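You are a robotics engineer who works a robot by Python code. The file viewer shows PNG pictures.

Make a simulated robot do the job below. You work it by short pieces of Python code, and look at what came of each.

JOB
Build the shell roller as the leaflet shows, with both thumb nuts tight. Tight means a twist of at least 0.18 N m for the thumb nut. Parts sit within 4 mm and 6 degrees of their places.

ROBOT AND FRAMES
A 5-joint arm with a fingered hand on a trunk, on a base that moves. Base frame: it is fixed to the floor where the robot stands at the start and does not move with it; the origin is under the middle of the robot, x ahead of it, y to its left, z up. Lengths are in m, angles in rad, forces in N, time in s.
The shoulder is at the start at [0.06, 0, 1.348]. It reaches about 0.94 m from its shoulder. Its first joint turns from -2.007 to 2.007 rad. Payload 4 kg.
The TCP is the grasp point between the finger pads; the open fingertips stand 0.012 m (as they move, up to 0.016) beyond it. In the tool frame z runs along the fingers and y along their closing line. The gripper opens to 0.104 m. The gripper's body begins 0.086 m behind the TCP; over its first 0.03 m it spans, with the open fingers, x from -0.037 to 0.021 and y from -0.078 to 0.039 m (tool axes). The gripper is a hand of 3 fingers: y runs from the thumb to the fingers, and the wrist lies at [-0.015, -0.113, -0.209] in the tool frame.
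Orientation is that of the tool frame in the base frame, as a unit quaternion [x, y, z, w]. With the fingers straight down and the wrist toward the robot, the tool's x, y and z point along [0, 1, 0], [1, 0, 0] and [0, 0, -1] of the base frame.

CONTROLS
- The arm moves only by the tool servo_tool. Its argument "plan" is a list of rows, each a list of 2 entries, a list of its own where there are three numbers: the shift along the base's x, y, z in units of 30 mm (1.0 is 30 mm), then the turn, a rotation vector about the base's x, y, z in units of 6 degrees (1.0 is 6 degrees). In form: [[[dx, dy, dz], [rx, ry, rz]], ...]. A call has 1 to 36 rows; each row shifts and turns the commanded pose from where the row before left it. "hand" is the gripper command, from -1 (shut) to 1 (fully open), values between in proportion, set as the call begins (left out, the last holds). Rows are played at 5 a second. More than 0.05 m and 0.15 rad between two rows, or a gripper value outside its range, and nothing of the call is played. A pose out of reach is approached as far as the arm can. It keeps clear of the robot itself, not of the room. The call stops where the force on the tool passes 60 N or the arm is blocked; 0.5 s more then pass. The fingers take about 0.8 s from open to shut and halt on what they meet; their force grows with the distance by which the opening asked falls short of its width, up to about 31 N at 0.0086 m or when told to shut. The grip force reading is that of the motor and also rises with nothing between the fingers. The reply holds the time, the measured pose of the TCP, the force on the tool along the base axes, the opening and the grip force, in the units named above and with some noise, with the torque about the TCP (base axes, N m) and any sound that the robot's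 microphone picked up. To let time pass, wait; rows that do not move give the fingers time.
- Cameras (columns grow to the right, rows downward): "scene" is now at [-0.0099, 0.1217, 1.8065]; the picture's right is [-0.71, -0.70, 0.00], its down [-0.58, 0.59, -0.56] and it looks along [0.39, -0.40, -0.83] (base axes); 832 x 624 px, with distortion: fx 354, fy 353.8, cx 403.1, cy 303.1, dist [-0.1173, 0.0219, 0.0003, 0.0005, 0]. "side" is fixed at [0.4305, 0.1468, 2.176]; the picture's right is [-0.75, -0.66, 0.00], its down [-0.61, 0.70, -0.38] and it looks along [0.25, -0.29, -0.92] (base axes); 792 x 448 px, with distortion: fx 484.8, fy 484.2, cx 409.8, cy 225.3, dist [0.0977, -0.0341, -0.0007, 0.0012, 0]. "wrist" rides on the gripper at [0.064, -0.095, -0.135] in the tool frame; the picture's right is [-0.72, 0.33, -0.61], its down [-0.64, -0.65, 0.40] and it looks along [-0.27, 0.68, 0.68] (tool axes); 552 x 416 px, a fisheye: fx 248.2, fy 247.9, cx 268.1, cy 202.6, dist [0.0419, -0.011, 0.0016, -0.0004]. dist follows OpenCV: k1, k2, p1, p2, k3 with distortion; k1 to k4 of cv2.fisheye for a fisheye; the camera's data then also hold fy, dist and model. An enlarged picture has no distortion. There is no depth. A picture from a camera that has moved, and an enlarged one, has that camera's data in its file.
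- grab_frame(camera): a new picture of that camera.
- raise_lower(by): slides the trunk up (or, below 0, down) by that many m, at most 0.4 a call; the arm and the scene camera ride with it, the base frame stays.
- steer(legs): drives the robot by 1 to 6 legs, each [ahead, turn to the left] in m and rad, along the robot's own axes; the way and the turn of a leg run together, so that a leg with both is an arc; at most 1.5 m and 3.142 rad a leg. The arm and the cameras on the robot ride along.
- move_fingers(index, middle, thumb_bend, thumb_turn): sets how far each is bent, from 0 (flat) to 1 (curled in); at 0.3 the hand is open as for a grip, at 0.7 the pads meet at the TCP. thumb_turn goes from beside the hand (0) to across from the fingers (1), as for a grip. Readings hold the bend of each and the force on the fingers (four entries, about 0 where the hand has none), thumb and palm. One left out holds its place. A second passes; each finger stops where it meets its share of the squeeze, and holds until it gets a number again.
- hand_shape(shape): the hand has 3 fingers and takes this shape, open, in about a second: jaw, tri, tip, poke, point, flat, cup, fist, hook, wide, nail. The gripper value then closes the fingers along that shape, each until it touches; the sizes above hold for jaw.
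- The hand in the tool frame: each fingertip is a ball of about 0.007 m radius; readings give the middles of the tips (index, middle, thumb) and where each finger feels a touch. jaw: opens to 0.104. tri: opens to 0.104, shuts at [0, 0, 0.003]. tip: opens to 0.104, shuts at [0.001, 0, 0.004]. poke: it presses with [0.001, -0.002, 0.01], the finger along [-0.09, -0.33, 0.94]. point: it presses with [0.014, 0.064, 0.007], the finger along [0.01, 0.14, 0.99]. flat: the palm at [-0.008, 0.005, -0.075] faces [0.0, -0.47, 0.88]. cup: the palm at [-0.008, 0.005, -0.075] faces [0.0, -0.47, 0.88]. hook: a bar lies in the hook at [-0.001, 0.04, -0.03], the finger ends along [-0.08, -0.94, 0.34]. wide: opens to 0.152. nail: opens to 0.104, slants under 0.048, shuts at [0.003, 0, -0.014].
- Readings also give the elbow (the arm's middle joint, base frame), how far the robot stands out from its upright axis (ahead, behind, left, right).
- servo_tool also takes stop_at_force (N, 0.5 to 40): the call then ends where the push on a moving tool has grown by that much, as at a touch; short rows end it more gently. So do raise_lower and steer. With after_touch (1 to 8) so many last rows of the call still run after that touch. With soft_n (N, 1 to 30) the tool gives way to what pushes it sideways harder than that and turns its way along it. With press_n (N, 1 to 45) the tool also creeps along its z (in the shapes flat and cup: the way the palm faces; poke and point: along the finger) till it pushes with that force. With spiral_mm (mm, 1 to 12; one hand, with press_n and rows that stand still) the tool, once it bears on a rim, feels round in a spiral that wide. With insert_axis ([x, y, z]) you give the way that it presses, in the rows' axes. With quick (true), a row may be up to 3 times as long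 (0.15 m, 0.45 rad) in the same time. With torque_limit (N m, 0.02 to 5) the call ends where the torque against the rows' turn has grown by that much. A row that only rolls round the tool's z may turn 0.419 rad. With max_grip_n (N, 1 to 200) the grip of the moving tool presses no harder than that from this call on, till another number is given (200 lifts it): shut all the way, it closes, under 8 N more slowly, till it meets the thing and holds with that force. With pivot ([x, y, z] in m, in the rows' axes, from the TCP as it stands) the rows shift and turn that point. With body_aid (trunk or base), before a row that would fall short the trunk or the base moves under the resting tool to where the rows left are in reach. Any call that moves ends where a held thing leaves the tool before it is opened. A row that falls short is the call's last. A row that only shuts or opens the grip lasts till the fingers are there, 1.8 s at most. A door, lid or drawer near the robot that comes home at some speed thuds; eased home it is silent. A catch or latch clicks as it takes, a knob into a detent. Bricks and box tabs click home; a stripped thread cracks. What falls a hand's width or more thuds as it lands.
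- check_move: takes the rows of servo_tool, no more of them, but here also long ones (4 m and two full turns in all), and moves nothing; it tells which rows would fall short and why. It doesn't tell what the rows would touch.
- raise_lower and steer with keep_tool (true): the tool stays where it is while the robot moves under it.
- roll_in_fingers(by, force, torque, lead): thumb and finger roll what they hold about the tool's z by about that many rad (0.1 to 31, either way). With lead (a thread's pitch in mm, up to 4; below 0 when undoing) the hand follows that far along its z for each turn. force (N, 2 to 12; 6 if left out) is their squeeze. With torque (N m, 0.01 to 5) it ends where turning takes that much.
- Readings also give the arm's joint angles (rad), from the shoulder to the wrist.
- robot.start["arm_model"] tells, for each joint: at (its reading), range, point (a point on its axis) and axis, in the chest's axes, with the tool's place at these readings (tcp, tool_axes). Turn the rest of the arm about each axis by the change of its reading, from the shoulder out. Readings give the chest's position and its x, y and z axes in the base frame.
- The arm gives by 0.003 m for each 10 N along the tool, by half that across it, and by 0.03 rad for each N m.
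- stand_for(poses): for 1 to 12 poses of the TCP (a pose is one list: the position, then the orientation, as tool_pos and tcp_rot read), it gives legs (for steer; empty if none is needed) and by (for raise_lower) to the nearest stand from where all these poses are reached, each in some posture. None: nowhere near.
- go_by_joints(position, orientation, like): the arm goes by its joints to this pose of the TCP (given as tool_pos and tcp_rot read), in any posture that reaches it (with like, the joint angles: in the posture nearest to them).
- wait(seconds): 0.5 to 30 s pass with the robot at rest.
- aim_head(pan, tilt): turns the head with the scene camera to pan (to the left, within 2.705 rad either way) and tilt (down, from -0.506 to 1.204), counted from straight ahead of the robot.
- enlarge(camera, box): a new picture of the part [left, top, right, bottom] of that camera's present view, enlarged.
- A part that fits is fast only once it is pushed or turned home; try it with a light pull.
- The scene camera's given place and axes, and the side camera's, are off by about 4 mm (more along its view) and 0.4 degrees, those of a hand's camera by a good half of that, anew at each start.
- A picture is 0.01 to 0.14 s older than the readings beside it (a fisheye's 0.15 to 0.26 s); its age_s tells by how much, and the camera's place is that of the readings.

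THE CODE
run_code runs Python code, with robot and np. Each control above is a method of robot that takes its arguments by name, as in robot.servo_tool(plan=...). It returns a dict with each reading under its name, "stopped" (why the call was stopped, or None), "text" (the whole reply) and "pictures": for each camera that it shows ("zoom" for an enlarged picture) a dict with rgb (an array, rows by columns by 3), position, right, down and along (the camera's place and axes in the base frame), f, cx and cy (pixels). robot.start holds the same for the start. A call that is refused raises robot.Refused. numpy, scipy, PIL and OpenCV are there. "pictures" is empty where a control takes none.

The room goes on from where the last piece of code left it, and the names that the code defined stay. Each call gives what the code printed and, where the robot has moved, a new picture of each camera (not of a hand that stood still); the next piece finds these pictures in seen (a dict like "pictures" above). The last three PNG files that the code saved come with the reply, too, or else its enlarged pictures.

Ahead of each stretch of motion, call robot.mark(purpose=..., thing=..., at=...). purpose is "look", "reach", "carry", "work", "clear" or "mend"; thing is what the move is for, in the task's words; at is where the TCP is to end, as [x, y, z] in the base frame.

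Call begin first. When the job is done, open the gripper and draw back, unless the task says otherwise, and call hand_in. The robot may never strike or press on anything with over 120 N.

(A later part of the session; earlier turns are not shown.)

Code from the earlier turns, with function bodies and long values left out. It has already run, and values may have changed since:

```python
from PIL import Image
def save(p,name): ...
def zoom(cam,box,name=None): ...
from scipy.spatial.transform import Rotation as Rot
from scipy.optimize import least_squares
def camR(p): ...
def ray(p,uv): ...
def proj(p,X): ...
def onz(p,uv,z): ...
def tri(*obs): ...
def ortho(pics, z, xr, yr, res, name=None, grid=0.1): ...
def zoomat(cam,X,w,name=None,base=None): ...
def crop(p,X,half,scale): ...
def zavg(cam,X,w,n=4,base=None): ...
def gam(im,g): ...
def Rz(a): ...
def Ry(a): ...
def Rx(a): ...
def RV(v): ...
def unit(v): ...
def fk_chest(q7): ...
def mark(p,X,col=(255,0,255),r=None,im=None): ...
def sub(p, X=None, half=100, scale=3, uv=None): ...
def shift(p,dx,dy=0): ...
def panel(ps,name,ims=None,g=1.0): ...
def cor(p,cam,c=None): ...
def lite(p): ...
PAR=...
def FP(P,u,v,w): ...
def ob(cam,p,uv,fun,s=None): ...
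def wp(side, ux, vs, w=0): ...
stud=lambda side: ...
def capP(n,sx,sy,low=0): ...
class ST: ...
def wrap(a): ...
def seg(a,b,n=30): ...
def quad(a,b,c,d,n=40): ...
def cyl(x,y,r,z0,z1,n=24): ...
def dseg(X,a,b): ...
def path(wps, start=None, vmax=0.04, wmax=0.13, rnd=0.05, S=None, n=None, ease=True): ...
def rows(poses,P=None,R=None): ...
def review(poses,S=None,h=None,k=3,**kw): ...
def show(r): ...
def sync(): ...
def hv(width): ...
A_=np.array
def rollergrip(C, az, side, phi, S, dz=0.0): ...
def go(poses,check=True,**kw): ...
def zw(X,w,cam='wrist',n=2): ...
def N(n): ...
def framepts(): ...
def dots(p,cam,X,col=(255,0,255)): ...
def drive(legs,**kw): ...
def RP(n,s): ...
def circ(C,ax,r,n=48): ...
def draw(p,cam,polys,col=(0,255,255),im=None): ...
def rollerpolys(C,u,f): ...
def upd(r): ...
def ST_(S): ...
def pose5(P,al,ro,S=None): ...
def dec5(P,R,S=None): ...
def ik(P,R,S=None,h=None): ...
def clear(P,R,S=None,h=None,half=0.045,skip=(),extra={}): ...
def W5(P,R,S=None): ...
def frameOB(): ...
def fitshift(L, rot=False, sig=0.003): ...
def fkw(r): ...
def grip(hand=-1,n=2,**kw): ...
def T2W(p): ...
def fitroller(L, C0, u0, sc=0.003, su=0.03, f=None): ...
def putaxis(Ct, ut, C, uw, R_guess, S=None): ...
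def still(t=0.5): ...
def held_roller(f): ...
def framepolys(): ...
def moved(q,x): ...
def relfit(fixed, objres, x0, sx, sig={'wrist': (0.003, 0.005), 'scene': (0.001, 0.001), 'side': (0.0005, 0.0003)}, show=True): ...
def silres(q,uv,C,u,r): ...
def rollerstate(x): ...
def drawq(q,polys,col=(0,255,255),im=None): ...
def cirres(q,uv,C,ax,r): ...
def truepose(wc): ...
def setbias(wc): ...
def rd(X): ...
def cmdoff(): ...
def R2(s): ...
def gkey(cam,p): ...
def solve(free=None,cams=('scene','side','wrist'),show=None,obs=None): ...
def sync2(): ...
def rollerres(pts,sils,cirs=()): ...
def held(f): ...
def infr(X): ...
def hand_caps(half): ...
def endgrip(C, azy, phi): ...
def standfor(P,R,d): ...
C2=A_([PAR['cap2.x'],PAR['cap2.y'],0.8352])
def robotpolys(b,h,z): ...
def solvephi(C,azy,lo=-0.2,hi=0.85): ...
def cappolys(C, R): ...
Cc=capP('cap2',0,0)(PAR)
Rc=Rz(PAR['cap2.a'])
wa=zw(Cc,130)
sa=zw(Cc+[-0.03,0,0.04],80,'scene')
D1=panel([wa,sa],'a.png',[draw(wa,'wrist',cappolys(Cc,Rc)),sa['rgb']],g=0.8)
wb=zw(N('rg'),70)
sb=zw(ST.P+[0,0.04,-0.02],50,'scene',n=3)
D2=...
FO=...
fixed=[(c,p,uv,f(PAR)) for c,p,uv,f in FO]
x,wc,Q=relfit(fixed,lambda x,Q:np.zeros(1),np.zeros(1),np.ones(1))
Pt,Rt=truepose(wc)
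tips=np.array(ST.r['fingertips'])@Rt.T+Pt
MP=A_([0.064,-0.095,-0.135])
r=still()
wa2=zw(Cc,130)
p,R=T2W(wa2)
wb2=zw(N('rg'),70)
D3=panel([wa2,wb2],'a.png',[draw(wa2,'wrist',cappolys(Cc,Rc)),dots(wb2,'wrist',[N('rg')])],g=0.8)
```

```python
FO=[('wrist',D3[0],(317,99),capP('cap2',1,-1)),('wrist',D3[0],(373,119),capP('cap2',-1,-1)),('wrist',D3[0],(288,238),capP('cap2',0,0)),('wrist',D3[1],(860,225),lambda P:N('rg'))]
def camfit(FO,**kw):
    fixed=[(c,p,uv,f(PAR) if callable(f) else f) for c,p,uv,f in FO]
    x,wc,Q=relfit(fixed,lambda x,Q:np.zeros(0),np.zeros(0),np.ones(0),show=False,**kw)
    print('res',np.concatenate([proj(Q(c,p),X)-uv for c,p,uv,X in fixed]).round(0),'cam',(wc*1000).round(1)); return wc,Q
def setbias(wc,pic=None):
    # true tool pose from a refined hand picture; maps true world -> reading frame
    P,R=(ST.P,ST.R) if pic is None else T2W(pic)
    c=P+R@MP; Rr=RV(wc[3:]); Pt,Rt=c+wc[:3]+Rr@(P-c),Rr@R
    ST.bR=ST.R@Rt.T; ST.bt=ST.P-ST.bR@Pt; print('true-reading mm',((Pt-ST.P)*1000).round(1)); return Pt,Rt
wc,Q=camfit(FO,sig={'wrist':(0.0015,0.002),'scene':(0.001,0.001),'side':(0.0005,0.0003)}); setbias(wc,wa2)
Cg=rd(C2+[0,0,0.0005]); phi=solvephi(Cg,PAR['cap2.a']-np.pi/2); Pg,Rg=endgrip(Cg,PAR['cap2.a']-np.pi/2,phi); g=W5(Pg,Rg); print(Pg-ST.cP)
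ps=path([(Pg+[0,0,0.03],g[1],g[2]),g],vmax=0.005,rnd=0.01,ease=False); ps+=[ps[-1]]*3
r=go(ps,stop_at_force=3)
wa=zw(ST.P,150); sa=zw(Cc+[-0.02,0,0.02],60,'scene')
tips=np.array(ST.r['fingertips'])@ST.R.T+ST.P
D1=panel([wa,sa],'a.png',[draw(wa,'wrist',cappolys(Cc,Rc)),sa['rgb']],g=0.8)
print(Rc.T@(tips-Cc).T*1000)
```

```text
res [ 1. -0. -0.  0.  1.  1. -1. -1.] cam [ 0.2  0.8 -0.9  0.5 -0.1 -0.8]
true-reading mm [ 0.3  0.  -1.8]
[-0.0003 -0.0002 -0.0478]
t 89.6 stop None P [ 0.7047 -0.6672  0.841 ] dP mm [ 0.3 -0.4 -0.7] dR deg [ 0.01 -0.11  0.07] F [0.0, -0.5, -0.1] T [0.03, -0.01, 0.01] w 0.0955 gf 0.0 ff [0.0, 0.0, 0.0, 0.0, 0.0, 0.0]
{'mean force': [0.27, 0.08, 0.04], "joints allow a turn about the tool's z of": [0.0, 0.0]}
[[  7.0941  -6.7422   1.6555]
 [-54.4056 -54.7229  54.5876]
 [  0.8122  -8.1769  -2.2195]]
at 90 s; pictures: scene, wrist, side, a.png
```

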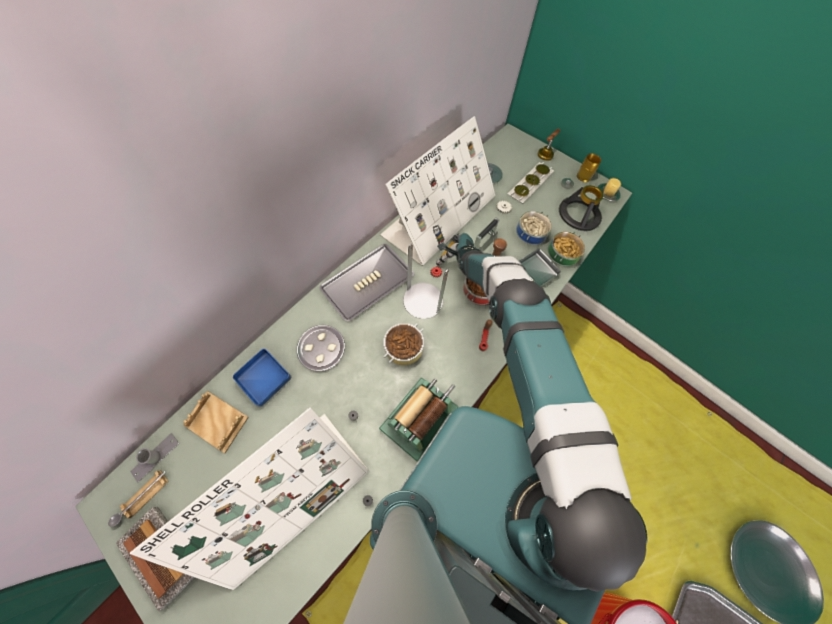

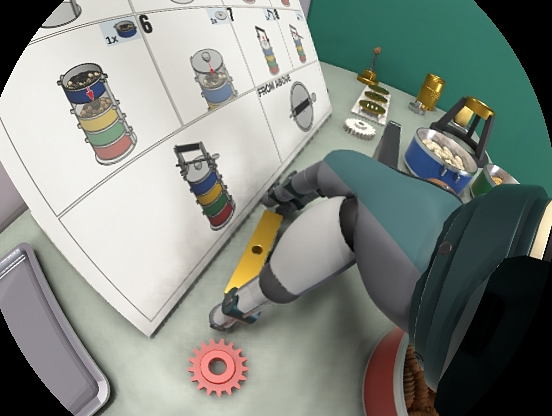

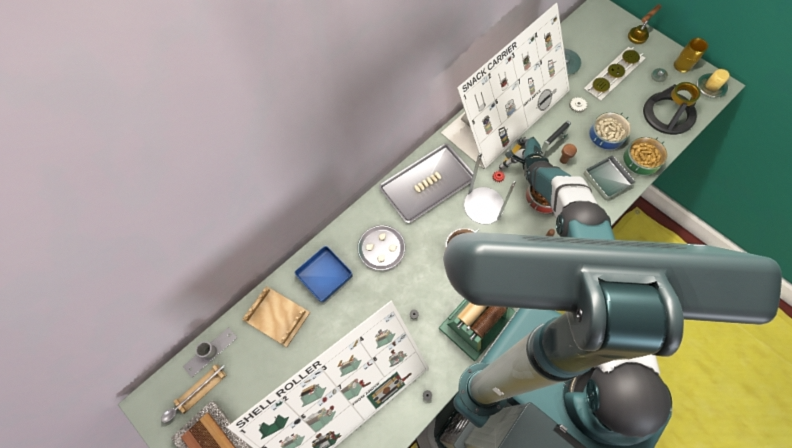

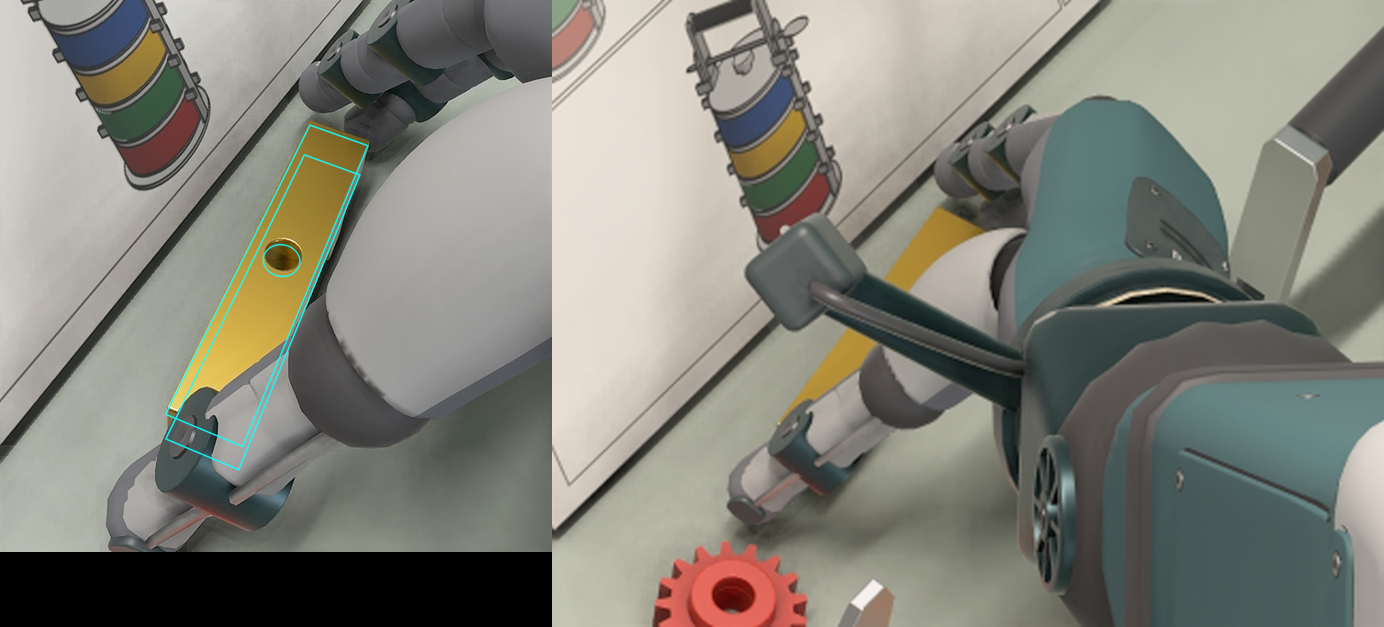

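```python
g=W5(ST.cP,ST.cR); P1=ST.cP+[0,0,-0.001]
r=go([(P1,pose5(P1,g[1],g[2]))]*4,hand=-1,max_grip_n=12); print(r['fingertips'])
r=still()
wa=zw(ST.P,150); sa=zw(Cc+[-0.02,0,0.02],60,'scene')
D1=panel([wa,sa],'a.png',[draw(wa,'wrist',cappolys(Cc,Rc)),sa['rgb']],g=0.8); show(r)
print(Rc.T@(np.array([t for t in r['touch'] if t])@ST.R.T+ST.P-Cc).T*1000)
```

```text
t 90.9 stop None P [ 0.7054 -0.6673  0.8388] dP mm [ 1.  -0.5 -1.9] dR deg [ 0.01 -0.11  0.07] F [0.3, -0.9, -0.1] T [0.01, 0.01, -0.04] w 0.0815 gf 7.9 ff [0.6, 0.0, 0.0, 0.0, 0.3, 0.0]
{'mean force': [0.08, -0.35, -0.02], 'touch': [[0.0047, 0.0379, 0.0044], None, None], "joints allow a turn about the tool's z of": [0.0, 0.0]}
[[0.006, 0.0446, 0.0043], [-0.0099, 0.046, 0.004], [0.0001, -0.0501, 0.0033]]
t 91.4 stop None P [ 0.7054 -0.6669  0.8383] dP mm [ 1.  -0.1 -2.4] dR deg [ 0.12 -0.1   0.11] F [-0.7, -1.1, 1.2] T [-0.04, 0.0, 0.02] w 0.0755 gf 12.1 ff [6.2, 3.9, 0.0, 0.0, 10.3, 0.0]
{'mean force': [-0.1, 0.1, 0.43], 'touch': [[0.0045, 0.0388, 0.002], [-0.01, 0.0388, 0.0021], [0.0001, -0.0409, 0.0019]]}
[[  5.8036  -6.3489   1.8974]
 [-39.0563 -39.0631  40.641 ]
 [ -1.2312  -9.1418  -3.3633]]
at 91 s; pictures: scene, wrist, side, a.png
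```

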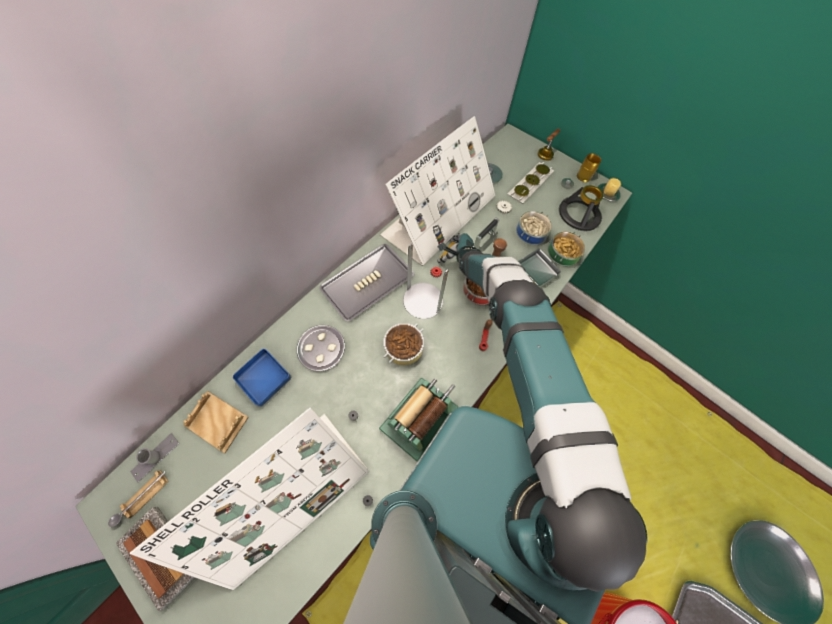

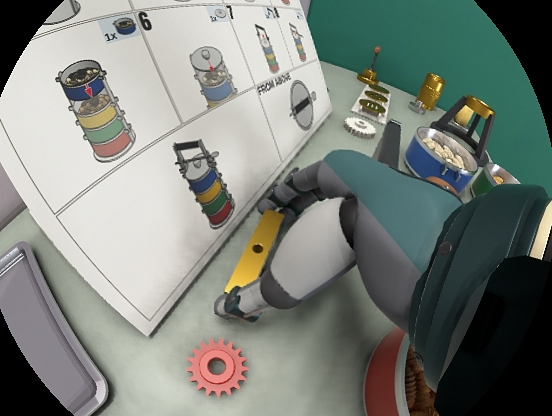

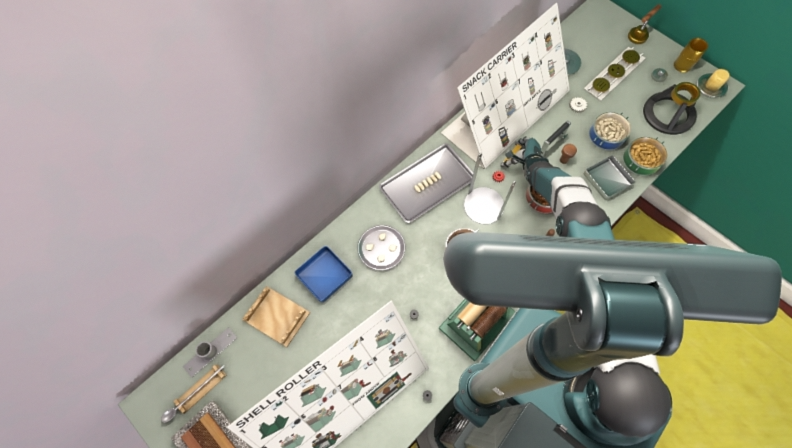

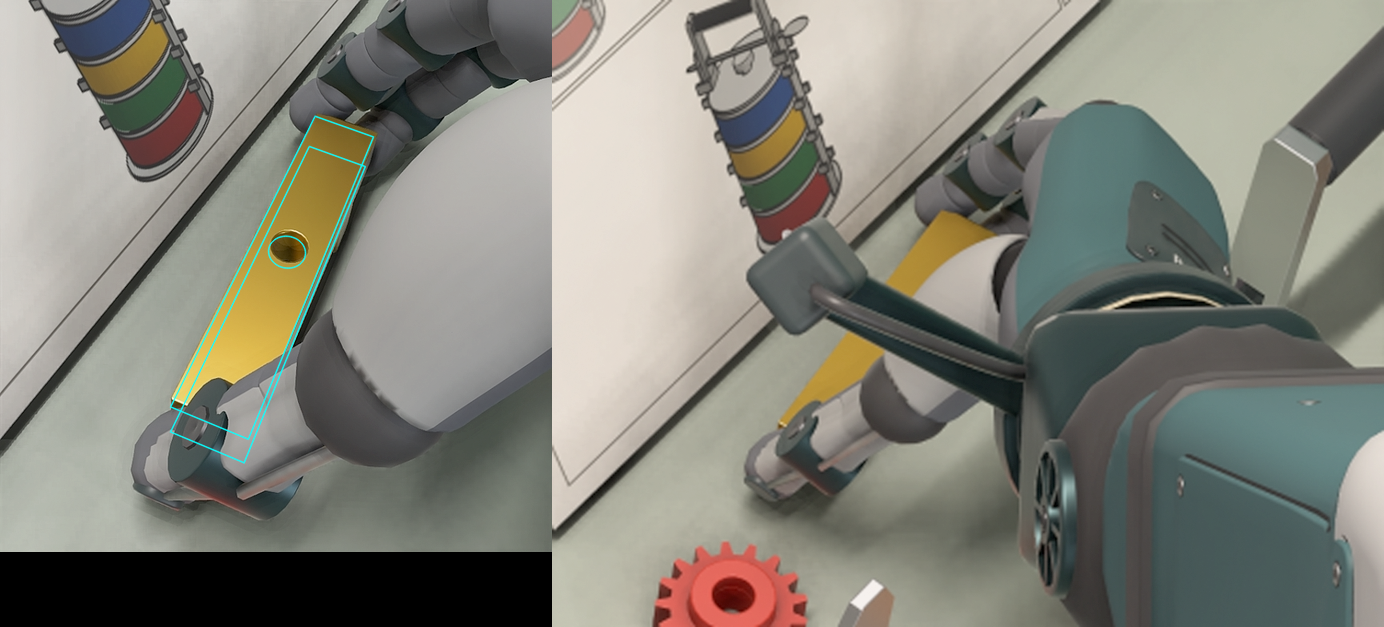

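```python
Pt=ST.bR.T@(ST.P-ST.bt); Rt=ST.bR.T@ST.R
Ct=Rt.T@(Cc-Pt); Rct=Rt.T@Rc; print(Ct,Rct)
def polar(az,r,z): return A_([ST.S[0]+r*np.cos(np.radians(az)),ST.S[1]+r*np.sin(np.radians(az)),z])
g=W5(ST.cP,ST.cR)
robot.mark(purpose='carry',thing='first bearing cap',at=FP(PAR,0,-0.061,0.012).tolist())
ps=path([(ST.cP+[0,0,0.10],g[1],g[2]),(polar(-58,0.62,1.04),g[1],g[2]),(polar(-90,0.50,1.07),g[1],g[2]),(polar(-120,0.48,1.07),g[1],g[2]),(polar(-148,0.46,1.07),g[1],g[2])],rnd=[0.05,0.12,0.12,0.12],vmax=0.042)
review(ps,half=0.047,k=5); print(robot.check_move(plan=rows(ps))['text'])
# stand for the put
Rp=Rz(PAR['fa']+np.pi/2)@Rct.T; Pp=FP(PAR,0,-0.061,0.012)-Rp@Ct
print([standfor(Pp,Rp,d) for d in (0.3,0.35,0.4)])
```

```text
[ 0.001  -0.0002 -0.0037] [[ 0.8416 -0.0024  0.54  ]
 [-0.0002 -1.     -0.0042]
 [ 0.5401  0.0034 -0.8416]]
30 rows; clear [(0.015, 'handle', 'f2', 0), (0.019, 'table', 'f2t', 0), (0.021, 'rg', 'thumb', 0), (0.023, 'snack', 'f1t', 0), (0.028, 'rods', 'fore', 0)]
 q min [-0.66  0.66  0.83 -0.8   0.82  0.31] max [ 1.12  1.66  2.45 -0.18  0.82  0.67]
every row is in reach
fingertips at the last pose, as now bent (base frame): [[-0.231, -0.359, 1.069], [-0.229, -0.344, 1.06], [-0.142, -0.366, 1.066]]
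[(array([ 0.0949, -0.5294]), np.float64(0.5874404254325014)), (array([ 0.0533, -0.5572]), np.float64(0.5874404254325014)), (array([ 0.0117, -0.5849]), np.float64(0.5874404254325014))]
at 91 s; pictures: scene, wrist, side
```

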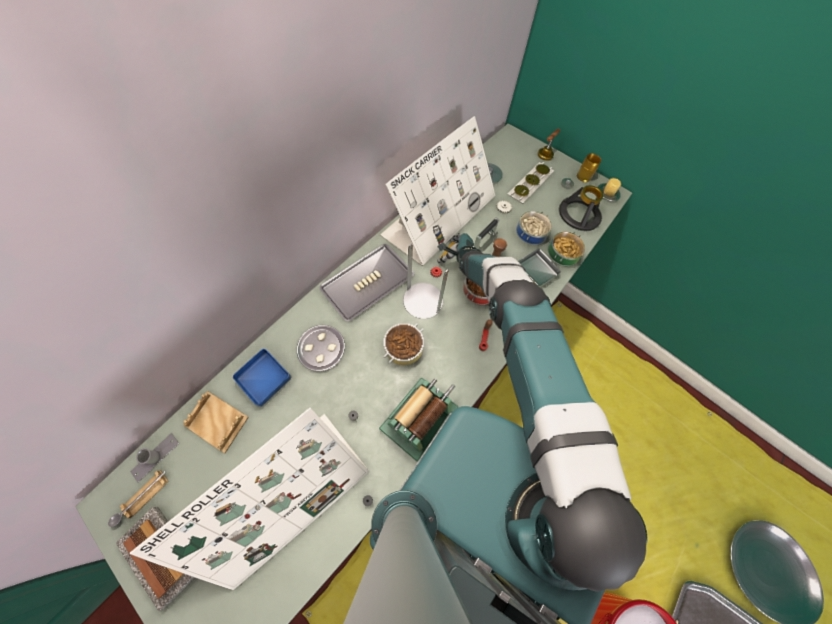

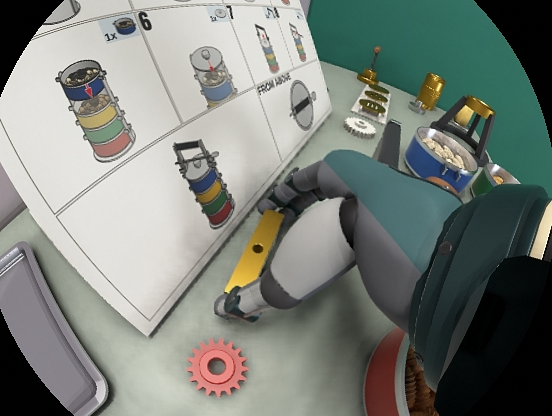

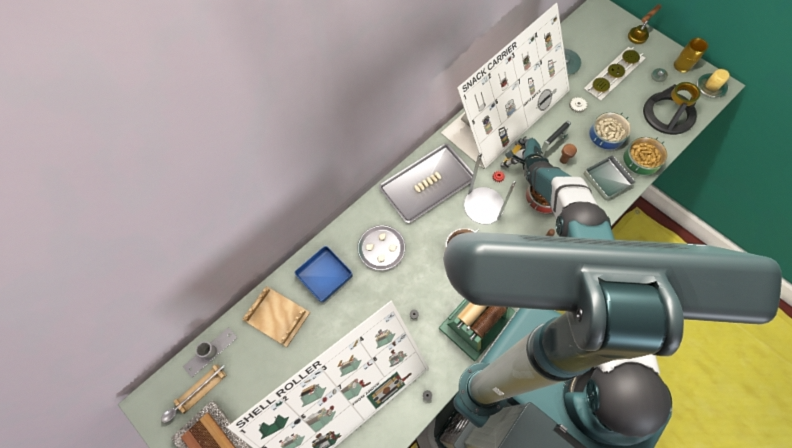

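```python
ps=path([(ST.cP+[0,0,0.10],g[1],g[2]),(polar(-58,0.62,1.04),g[1],g[2]),(polar(-90,0.51,1.09),g[1],g[2]),(polar(-120,0.49,1.10),g[1],g[2]),(polar(-148,0.47,1.10),g[1],g[2])],rnd=[0.05,0.12,0.12,0.12],vmax=0.042)
ps=[(ST.cP+[0,0,0.004],ST.cR)]+ps
r=go(ps); print(r['fingertips'])
wa=zw(ST.P,150); p,R=T2W(wa)
Image.fromarray(draw(wa,'wrist',cappolys(p+R@Ct,R@Rct))).save('a.png')
```

```text
t 98.1 stop None P [-0.1958 -0.3626  1.0999] dP mm [ 0.9  0.7 -0.1] dR deg [ 0.04 -0.11 -0.16] F [0.4, -0.4, -1.4] T [0.0, 0.0, 0.0] w 0.0739 gf 12.2 ff [5.4, 4.9, 0.1, 0.0, 9.5, 0.1]
{'touch': [[0.0024, 0.0388, -0.0022], [-0.0091, 0.0395, 0.0013], [0.0005, -0.0407, 0.0024]], "joints allow a turn about the tool's z of": [0.0, 0.0]}
[[0.0051, 0.0404, 0.0046], [-0.0112, 0.0428, 0.0037], [-0.0011, -0.0466, 0.0026]]
at 98 s; pictures: scene, wrist, side, a.png
```

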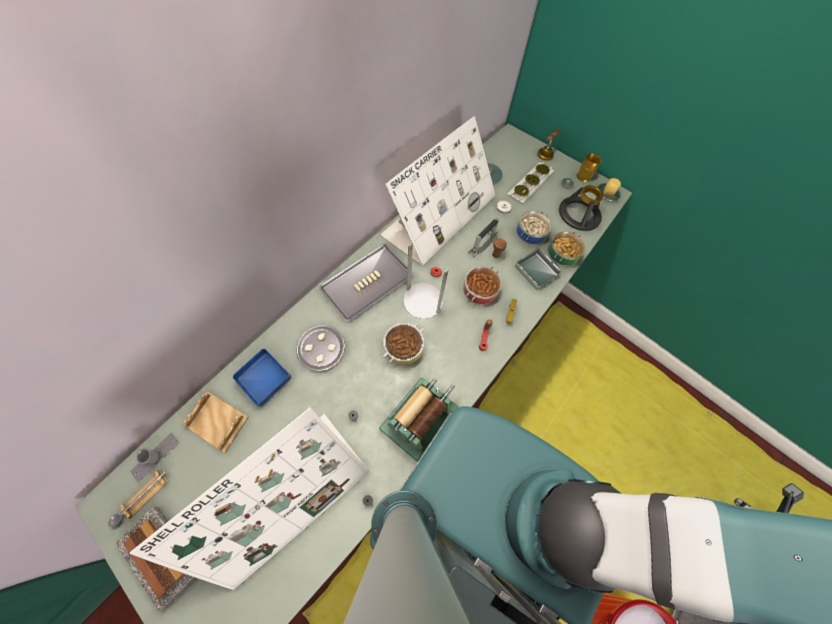

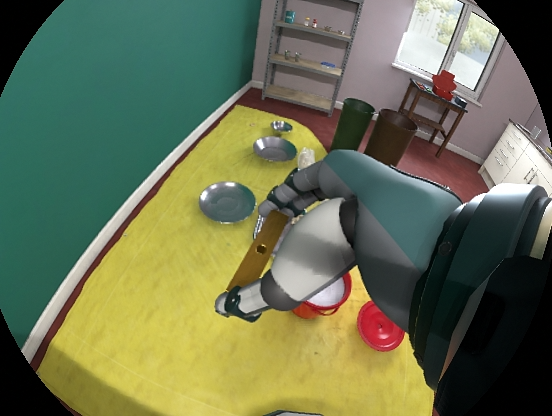

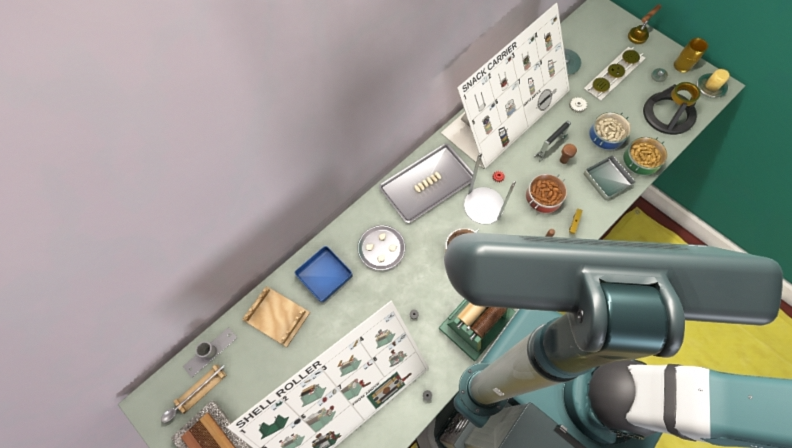

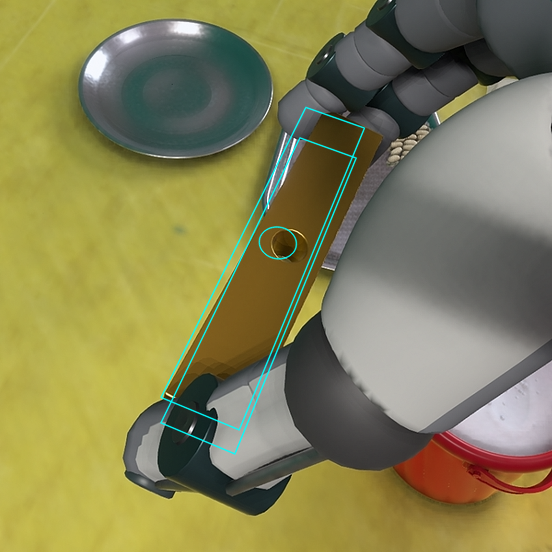

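```python
r=still(1.0); show(r); print(r['fingertips'],r['bend'])
wa2=zw(ST.P,150); p,R=T2W(wa2)
wz=zw(ST.P+ST.R@[0,0.04,0],50)
D1=panel([wa2,wz],'a.png',[draw(wa2,'wrist',cappolys(p+R@Ct,R@Rct)),wz['rgb']],g=0.6)
```

```text
t 99.1 stop None P [-0.1968 -0.3625  1.0991] dP mm [-0.1  0.8 -0.9] dR deg [ 0.07  0.07 -0.12] F [-0.7, -0.3, -1.2] T [0.0, -0.02, 0.01] w 0.0681 gf 12.4 ff [0.1, 4.9, 0.0, 0.1, 4.8, 0.0]
{'mean force': [-0.27, -0.02, -1.3], 'touch': [None, [-0.0095, 0.0393, -0.0017], [-0.0002, -0.0329, -0.0005]]}
[[0.005, 0.0332, 0.0045], [-0.0098, 0.0408, 0.0029], [-0.0006, -0.0374, 0.0041]] [0.5, 0.44, 0.41, 0.99]
at 99 s; pictures: scene, wrist, side, a.png
```

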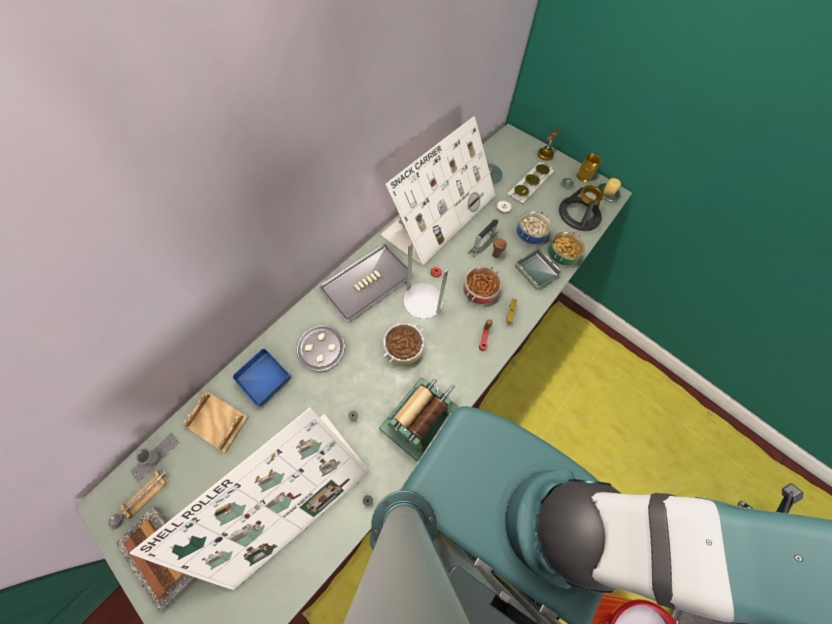

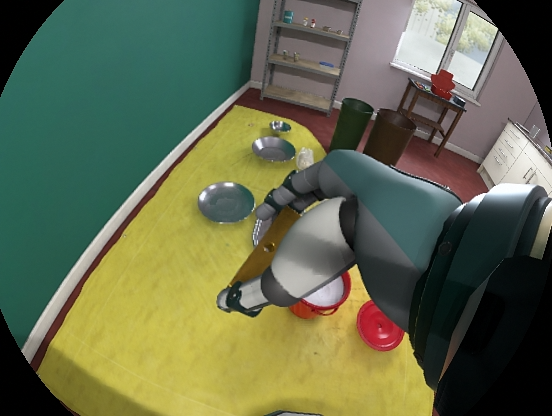

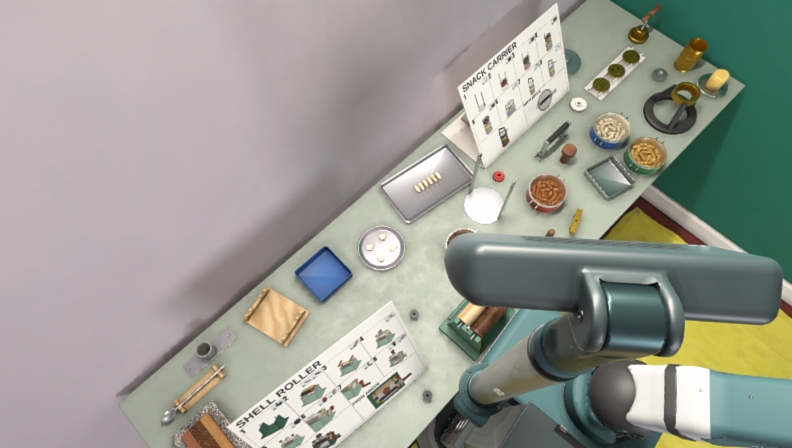

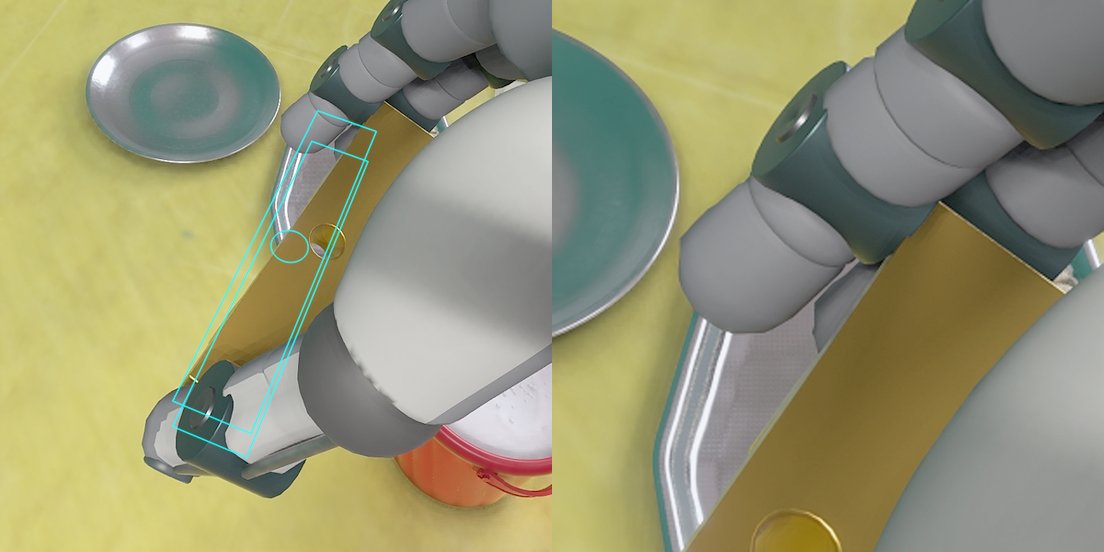

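```python
def incam(p):  # calibrated hand picture, expressed in the tool frame
    P,R=T2W(p); q=cor(p,'wrist'); q['position']=R.T@(q['position']-P)
    for k in('right','down','along'): q[k]=R.T@q[k]
    return q
def fitheld(L,C0,R0_,sc=0.01,sr=0.3,extra=None):
    # L: (pic,uv,point in the object's frame); pose in the tool frame
    qs=[incam(p) for p,_,_ in L]
    def un(x): return C0+x[:3],RV(x[3:])@R0_
    def res(x):
        C,R=un(x); return np.concatenate([(proj(q,C+R@np.array(X))-uv)/2 for q,(p,uv,X) in zip(qs,L)]+[x[:3]/sc,x[3:]/sr]+([np.ravel(extra(C,R))] if extra else []))
    s=least_squares(res,np.zeros(6),x_scale=0.001); sd=np.sqrt(np.diag(np.linalg.pinv(s.jac.T@s.jac)))
    print('dx',(s.x[:3]*1000).round(1),np.degrees(s.x[3:]).round(1),'sd',(sd[:3]*1000).round(1),np.degrees(sd[3:]).round(1),'res',(s.fun[:2*len(L)]*2).round(0)); return un(s.x)
Wc,Lc,Tc=PAR['Wc'],PAR['Lc'],PAR['Tc']
th=np.array(ST.r['touch'][2])
Cn,Rn=fitheld([(D1[1],(941,201),(Wc,-Lc,0)),(D1[0],(327,241),(0,0,0)),(D1[0],(189,376),(Wc,Lc,0)),(D1[0],(439,137),(-Wc,-Lc,0))],Ct,Rct,extra=lambda C,R:[((R.T@(th-C))[1]-Lc)/0.001])
print(Cn,Rn); 
for nm,t in (('mid touch',ST.r['touch'][1]),('thumb touch',ST.r['touch'][2]),('idx tip',ST.r['fingertips'][0]),('mid tip',ST.r['fingertips'][1]),('thumb tip',ST.r['fingertips'][2])): print(nm,(Rn.T@(np.array(t)-Cn)*1000).round(1))
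print('gravity in cap frame',Rn.T@ST.R.T@[0,0,-1])
panel([wa2,wz],'a.png',[drawq(incam(p),cappolys(Cn,Rn)) for p in (wa2,wz)],g=0.6);
```

```text
dx [-7.1  5.8 -2. ] [-13.7   9.4   3.8] sd [1.  1.3 2.1] [1.8 3.4 0.9] res [ 0.  0.  0.  1.  0. -1. -1. -1.]
[-0.0061  0.0056 -0.0057] [[ 0.9113  0.0831  0.4032]
 [ 0.1689 -0.9686 -0.1822]
 [ 0.3754  0.2341 -0.8968]]
mid touch [  4.1 -32.  -11.1]
thumb touch [ 0.9 39.   4.7]
idx tip [ 18.6 -23.4  -9.7]
mid tip [  5.8 -32.4 -15.6]
thumb tip [ 1.5 44.4  1.3]
gravity in cap frame [-0.1736  0.1545 -0.9726]
at 99 s; pictures: a.png
```

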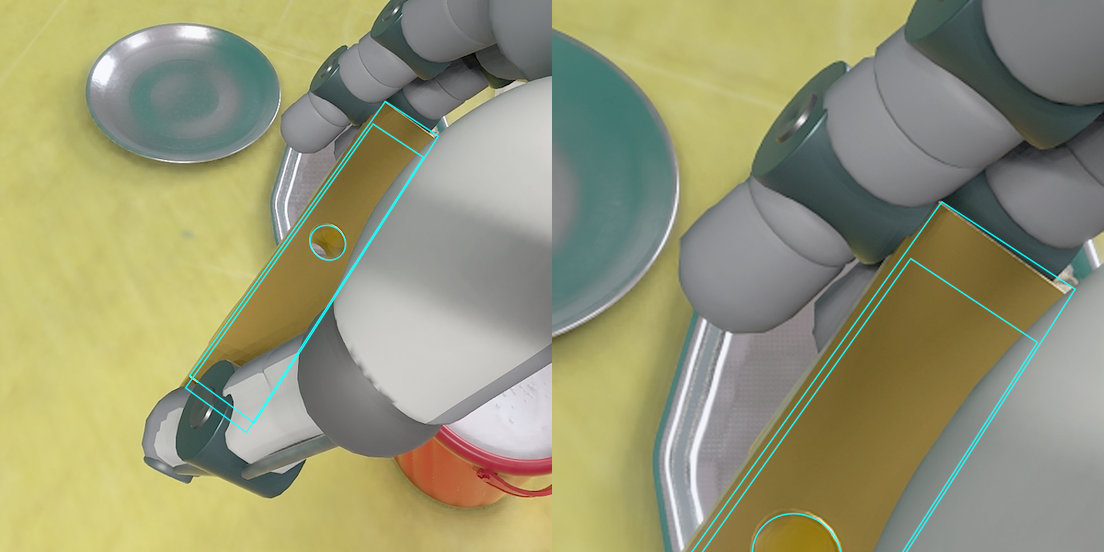

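```python
wa2=zw(ST.P,150); wt=zw(ST.P+ST.R@[0,-0.033,0],60)
T=np.array(ST.r['fingertips']); 
panel([wa2,wt],'a.png',[mark(incam(p),[t for t in ST.r['touch'] if t],col=(0,255,0),im=mark(incam(p),T,r=0.008)) for p in (wa2,wt)],g=0.6)
sa=zw(ST.P,60,'scene'); save(sa,'b.png')
```

```text
at 99 s; pictures: a.png, b.png
```

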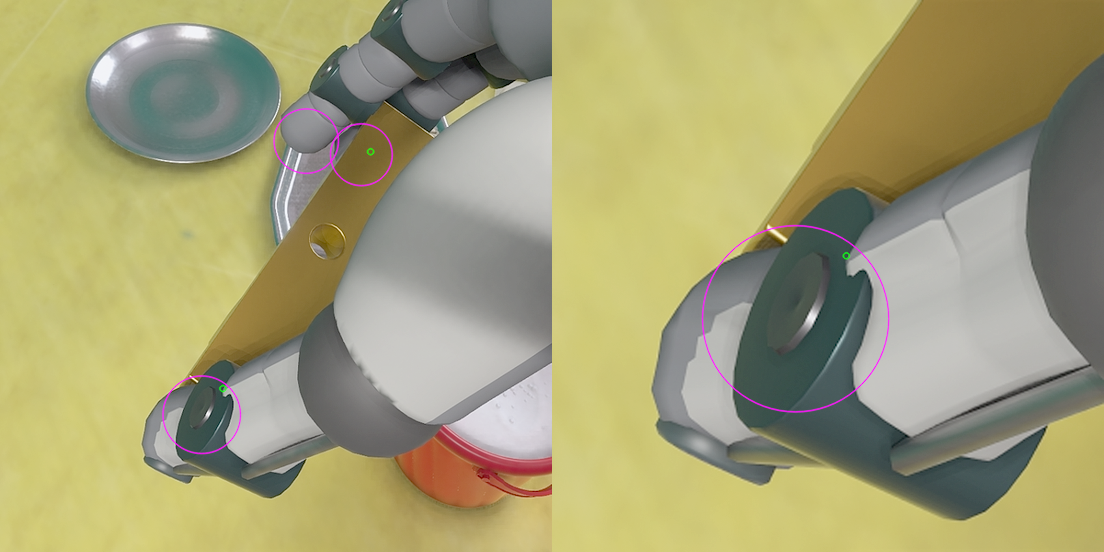

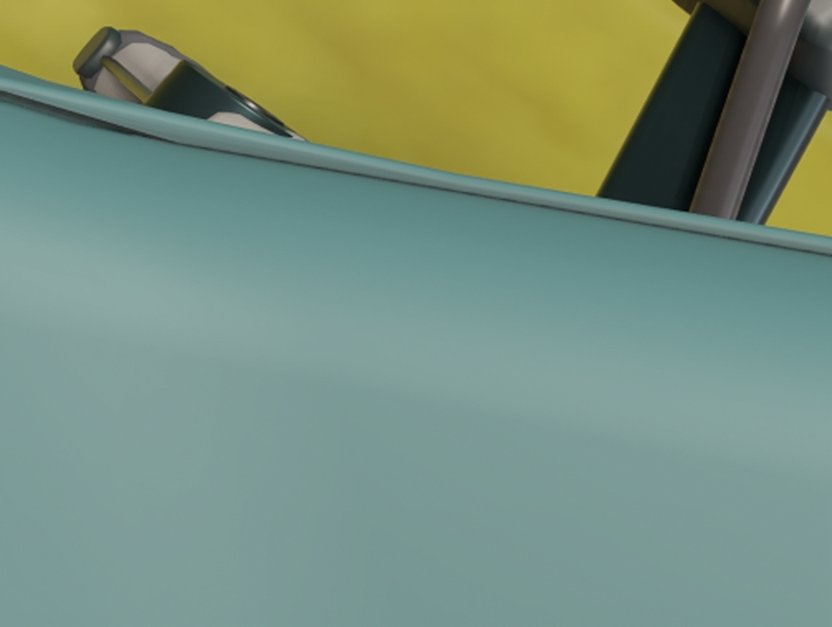

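```python
robot.mark(purpose='mend',thing='first bearing cap',at=[0.495,-0.41,0.92])
g=W5(ST.cP,ST.cR)
ps=path([(polar(-118,0.47,1.06),g[1],g[2]),(polar(-86,0.47,1.0),g[1],g[2]),(polar(-60,0.45,0.96),g[1],g[2]),(A_([0.495,-0.41,0.92]),g[1],g[2])],rnd=0.12,vmax=0.046,wmax=0.14)
review(ps,half=0.04,k=4); t=robot.check_move(plan=rows(ps))['text']; print(t)
if 'every row' in t:
    r=go(ps+[ps[-1]]*3,check=False); print(r['fingertips'],r['bend'])
    wa2=zw(ST.P,150); save(wa2,'a.png')
```

```text
22 rows; clear [(0.047, 'crankh', 'f2t', 19), (0.083, 'pots', 'thumb', 21), (0.085, 'table', 'f2t', 21), (0.094, 'rods', 'f1t', 21)]
 q min [-0.66  0.57  2.27 -1.16  0.82  0.3 ] max [ 1.09  1.2   2.46 -0.7   0.82  0.36]
every row is in reach
fingertips at the last pose, as now bent (base frame): [[0.505, -0.442, 0.917], [0.492, -0.451, 0.911], [0.495, -0.373, 0.916]]
t 104.2 stop None P [ 0.4954 -0.4102  0.9183] dP mm [ 0.4 -0.2 -1.7] dR deg [0.04 0.01 0.06] F [0.1, -0.4, -1.7] T [-0.03, 0.0, 0.0] w 0.0526 gf 11.8 ff [0.0, 10.1, 0.0, 0.0, 10.4, 0.0]
{'mean force': [0.01, -0.24, -1.59], 'touch': [None, [-0.0095, 0.0461, -0.0106], [-0.0007, -0.0331, -0.0002]], "joints allow a turn about the tool's z of": [0.0, 0.0]}
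[[0.0048, 0.0235, 0.0034], [-0.0101, 0.0386, 0.0041], [0.0, -0.0386, 0.0034]] [0.58, 0.46, 0.49, 1.0]
at 104 s; pictures: scene, wrist, side, a.png
```

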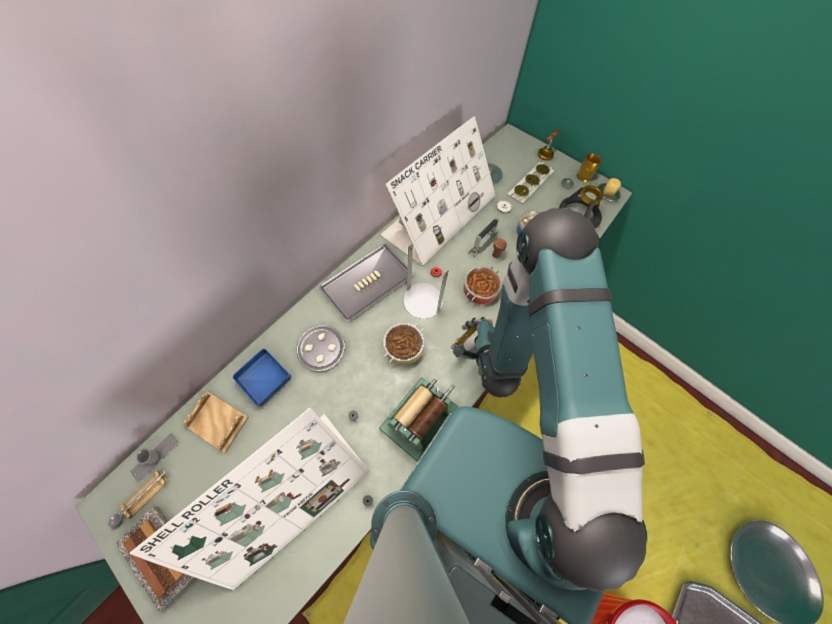

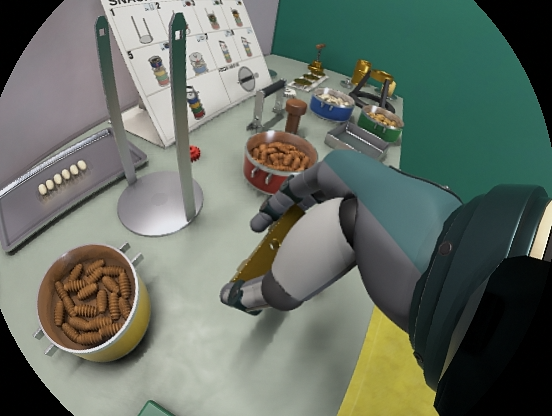

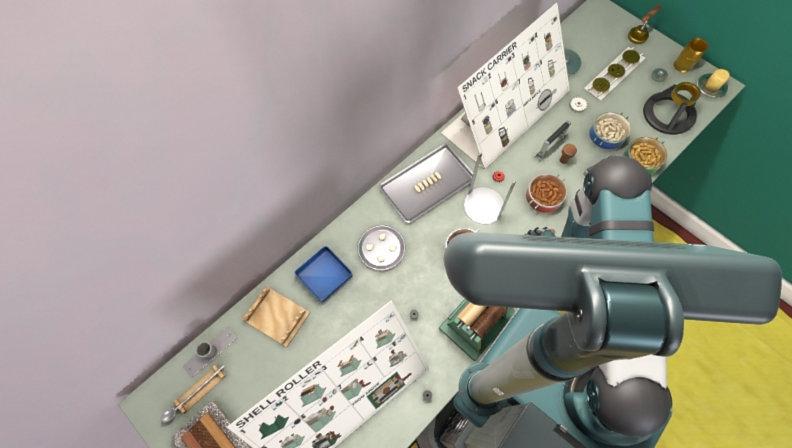

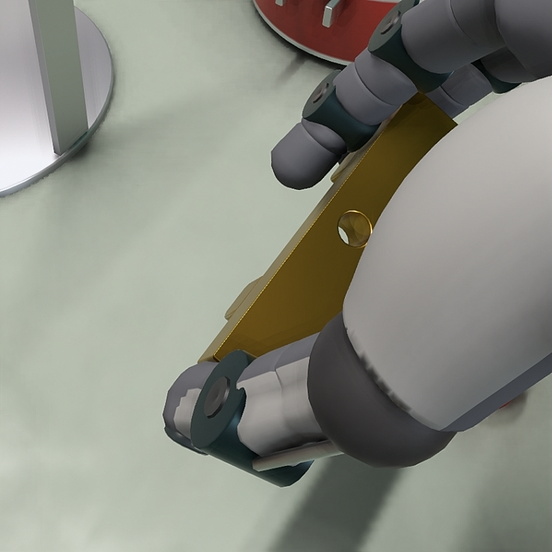

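```python
sa=zw(ST.P,50,'scene',n=3); save(sa,'b.png')
th=np.array(ST.r['touch'][2]); mt=np.array(ST.r['touch'][1])
Cn,Rn=fitheld([(wa2,(420,95),(Wc,-Lc,0)),(wa2,(355,229),(0,0,0)),(wa2,(214,357),(Wc,Lc,0)),(wa2,(198,361),(Wc,Lc,-Tc)),(wa2,(457,124),(-Wc,-Lc,0))],Cn,Rn,extra=lambda C,R:[((R.T@(th-C))[1]-Lc)/0.001,((R.T@(mt-C))[1]+Lc)/0.0015])
print(Cn,Rn)
for nm,t in (('mid touch',mt),('thumb touch',th),('idx tip',ST.r['fingertips'][0]),('mid tip',ST.r['fingertips'][1]),('thumb tip',ST.r['fingertips'][2])): print(nm,(Rn.T@(np.array(t)-Cn)*1000).round(1))
print('gravity in cap frame',Rn.T@ST.R.T@[0,0,-1])
def captabs(C,R):
    return [np.array([[sx*0.0067,y+sy*0.0052,-0.0226] for sx,sy in((1,1),(-1,1),(-1,-1),(1,-1),(1,1))])@R.T+C for y in(-0.0215,0.0215)]
panel([wa2,sa],'a.png',[drawq(incam(wa2),cappolys(Cn,Rn)+captabs(Cn,Rn)),draw(sa,'scene',cappolys(ST.P+ST.R@Cn,ST.R@Rn)+captabs(ST.P+ST.R@Cn,ST.R@Rn))],g=0.6);
```

```text
dx [-0.4  0.5 -6. ] [-0.  14.5 -1.1] sd [0.6 0.7 1.2] [1.1 2.1 0.9] res [-5. -7. -1.  0.  1. -1. -1.  1.  4.  7.]
[-0.0065  0.0061 -0.0117] [[ 0.9793  0.1202  0.1626]
 [ 0.1503 -0.9706 -0.188 ]
 [ 0.1352  0.2085 -0.9686]]
mid touch [  3.2 -38.9  -9. ]
thumb touch [ 1.3 41.2 -2.8]
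idx tip [ 15.7 -12.3 -16. ]
mid tip [  3.5 -28.6 -22. ]
thumb tip [ 1.7 47.4 -5.1]
gravity in cap frame [-0.4146  0.1093 -0.9034]
at 104 s; pictures: b.png, a.png
```

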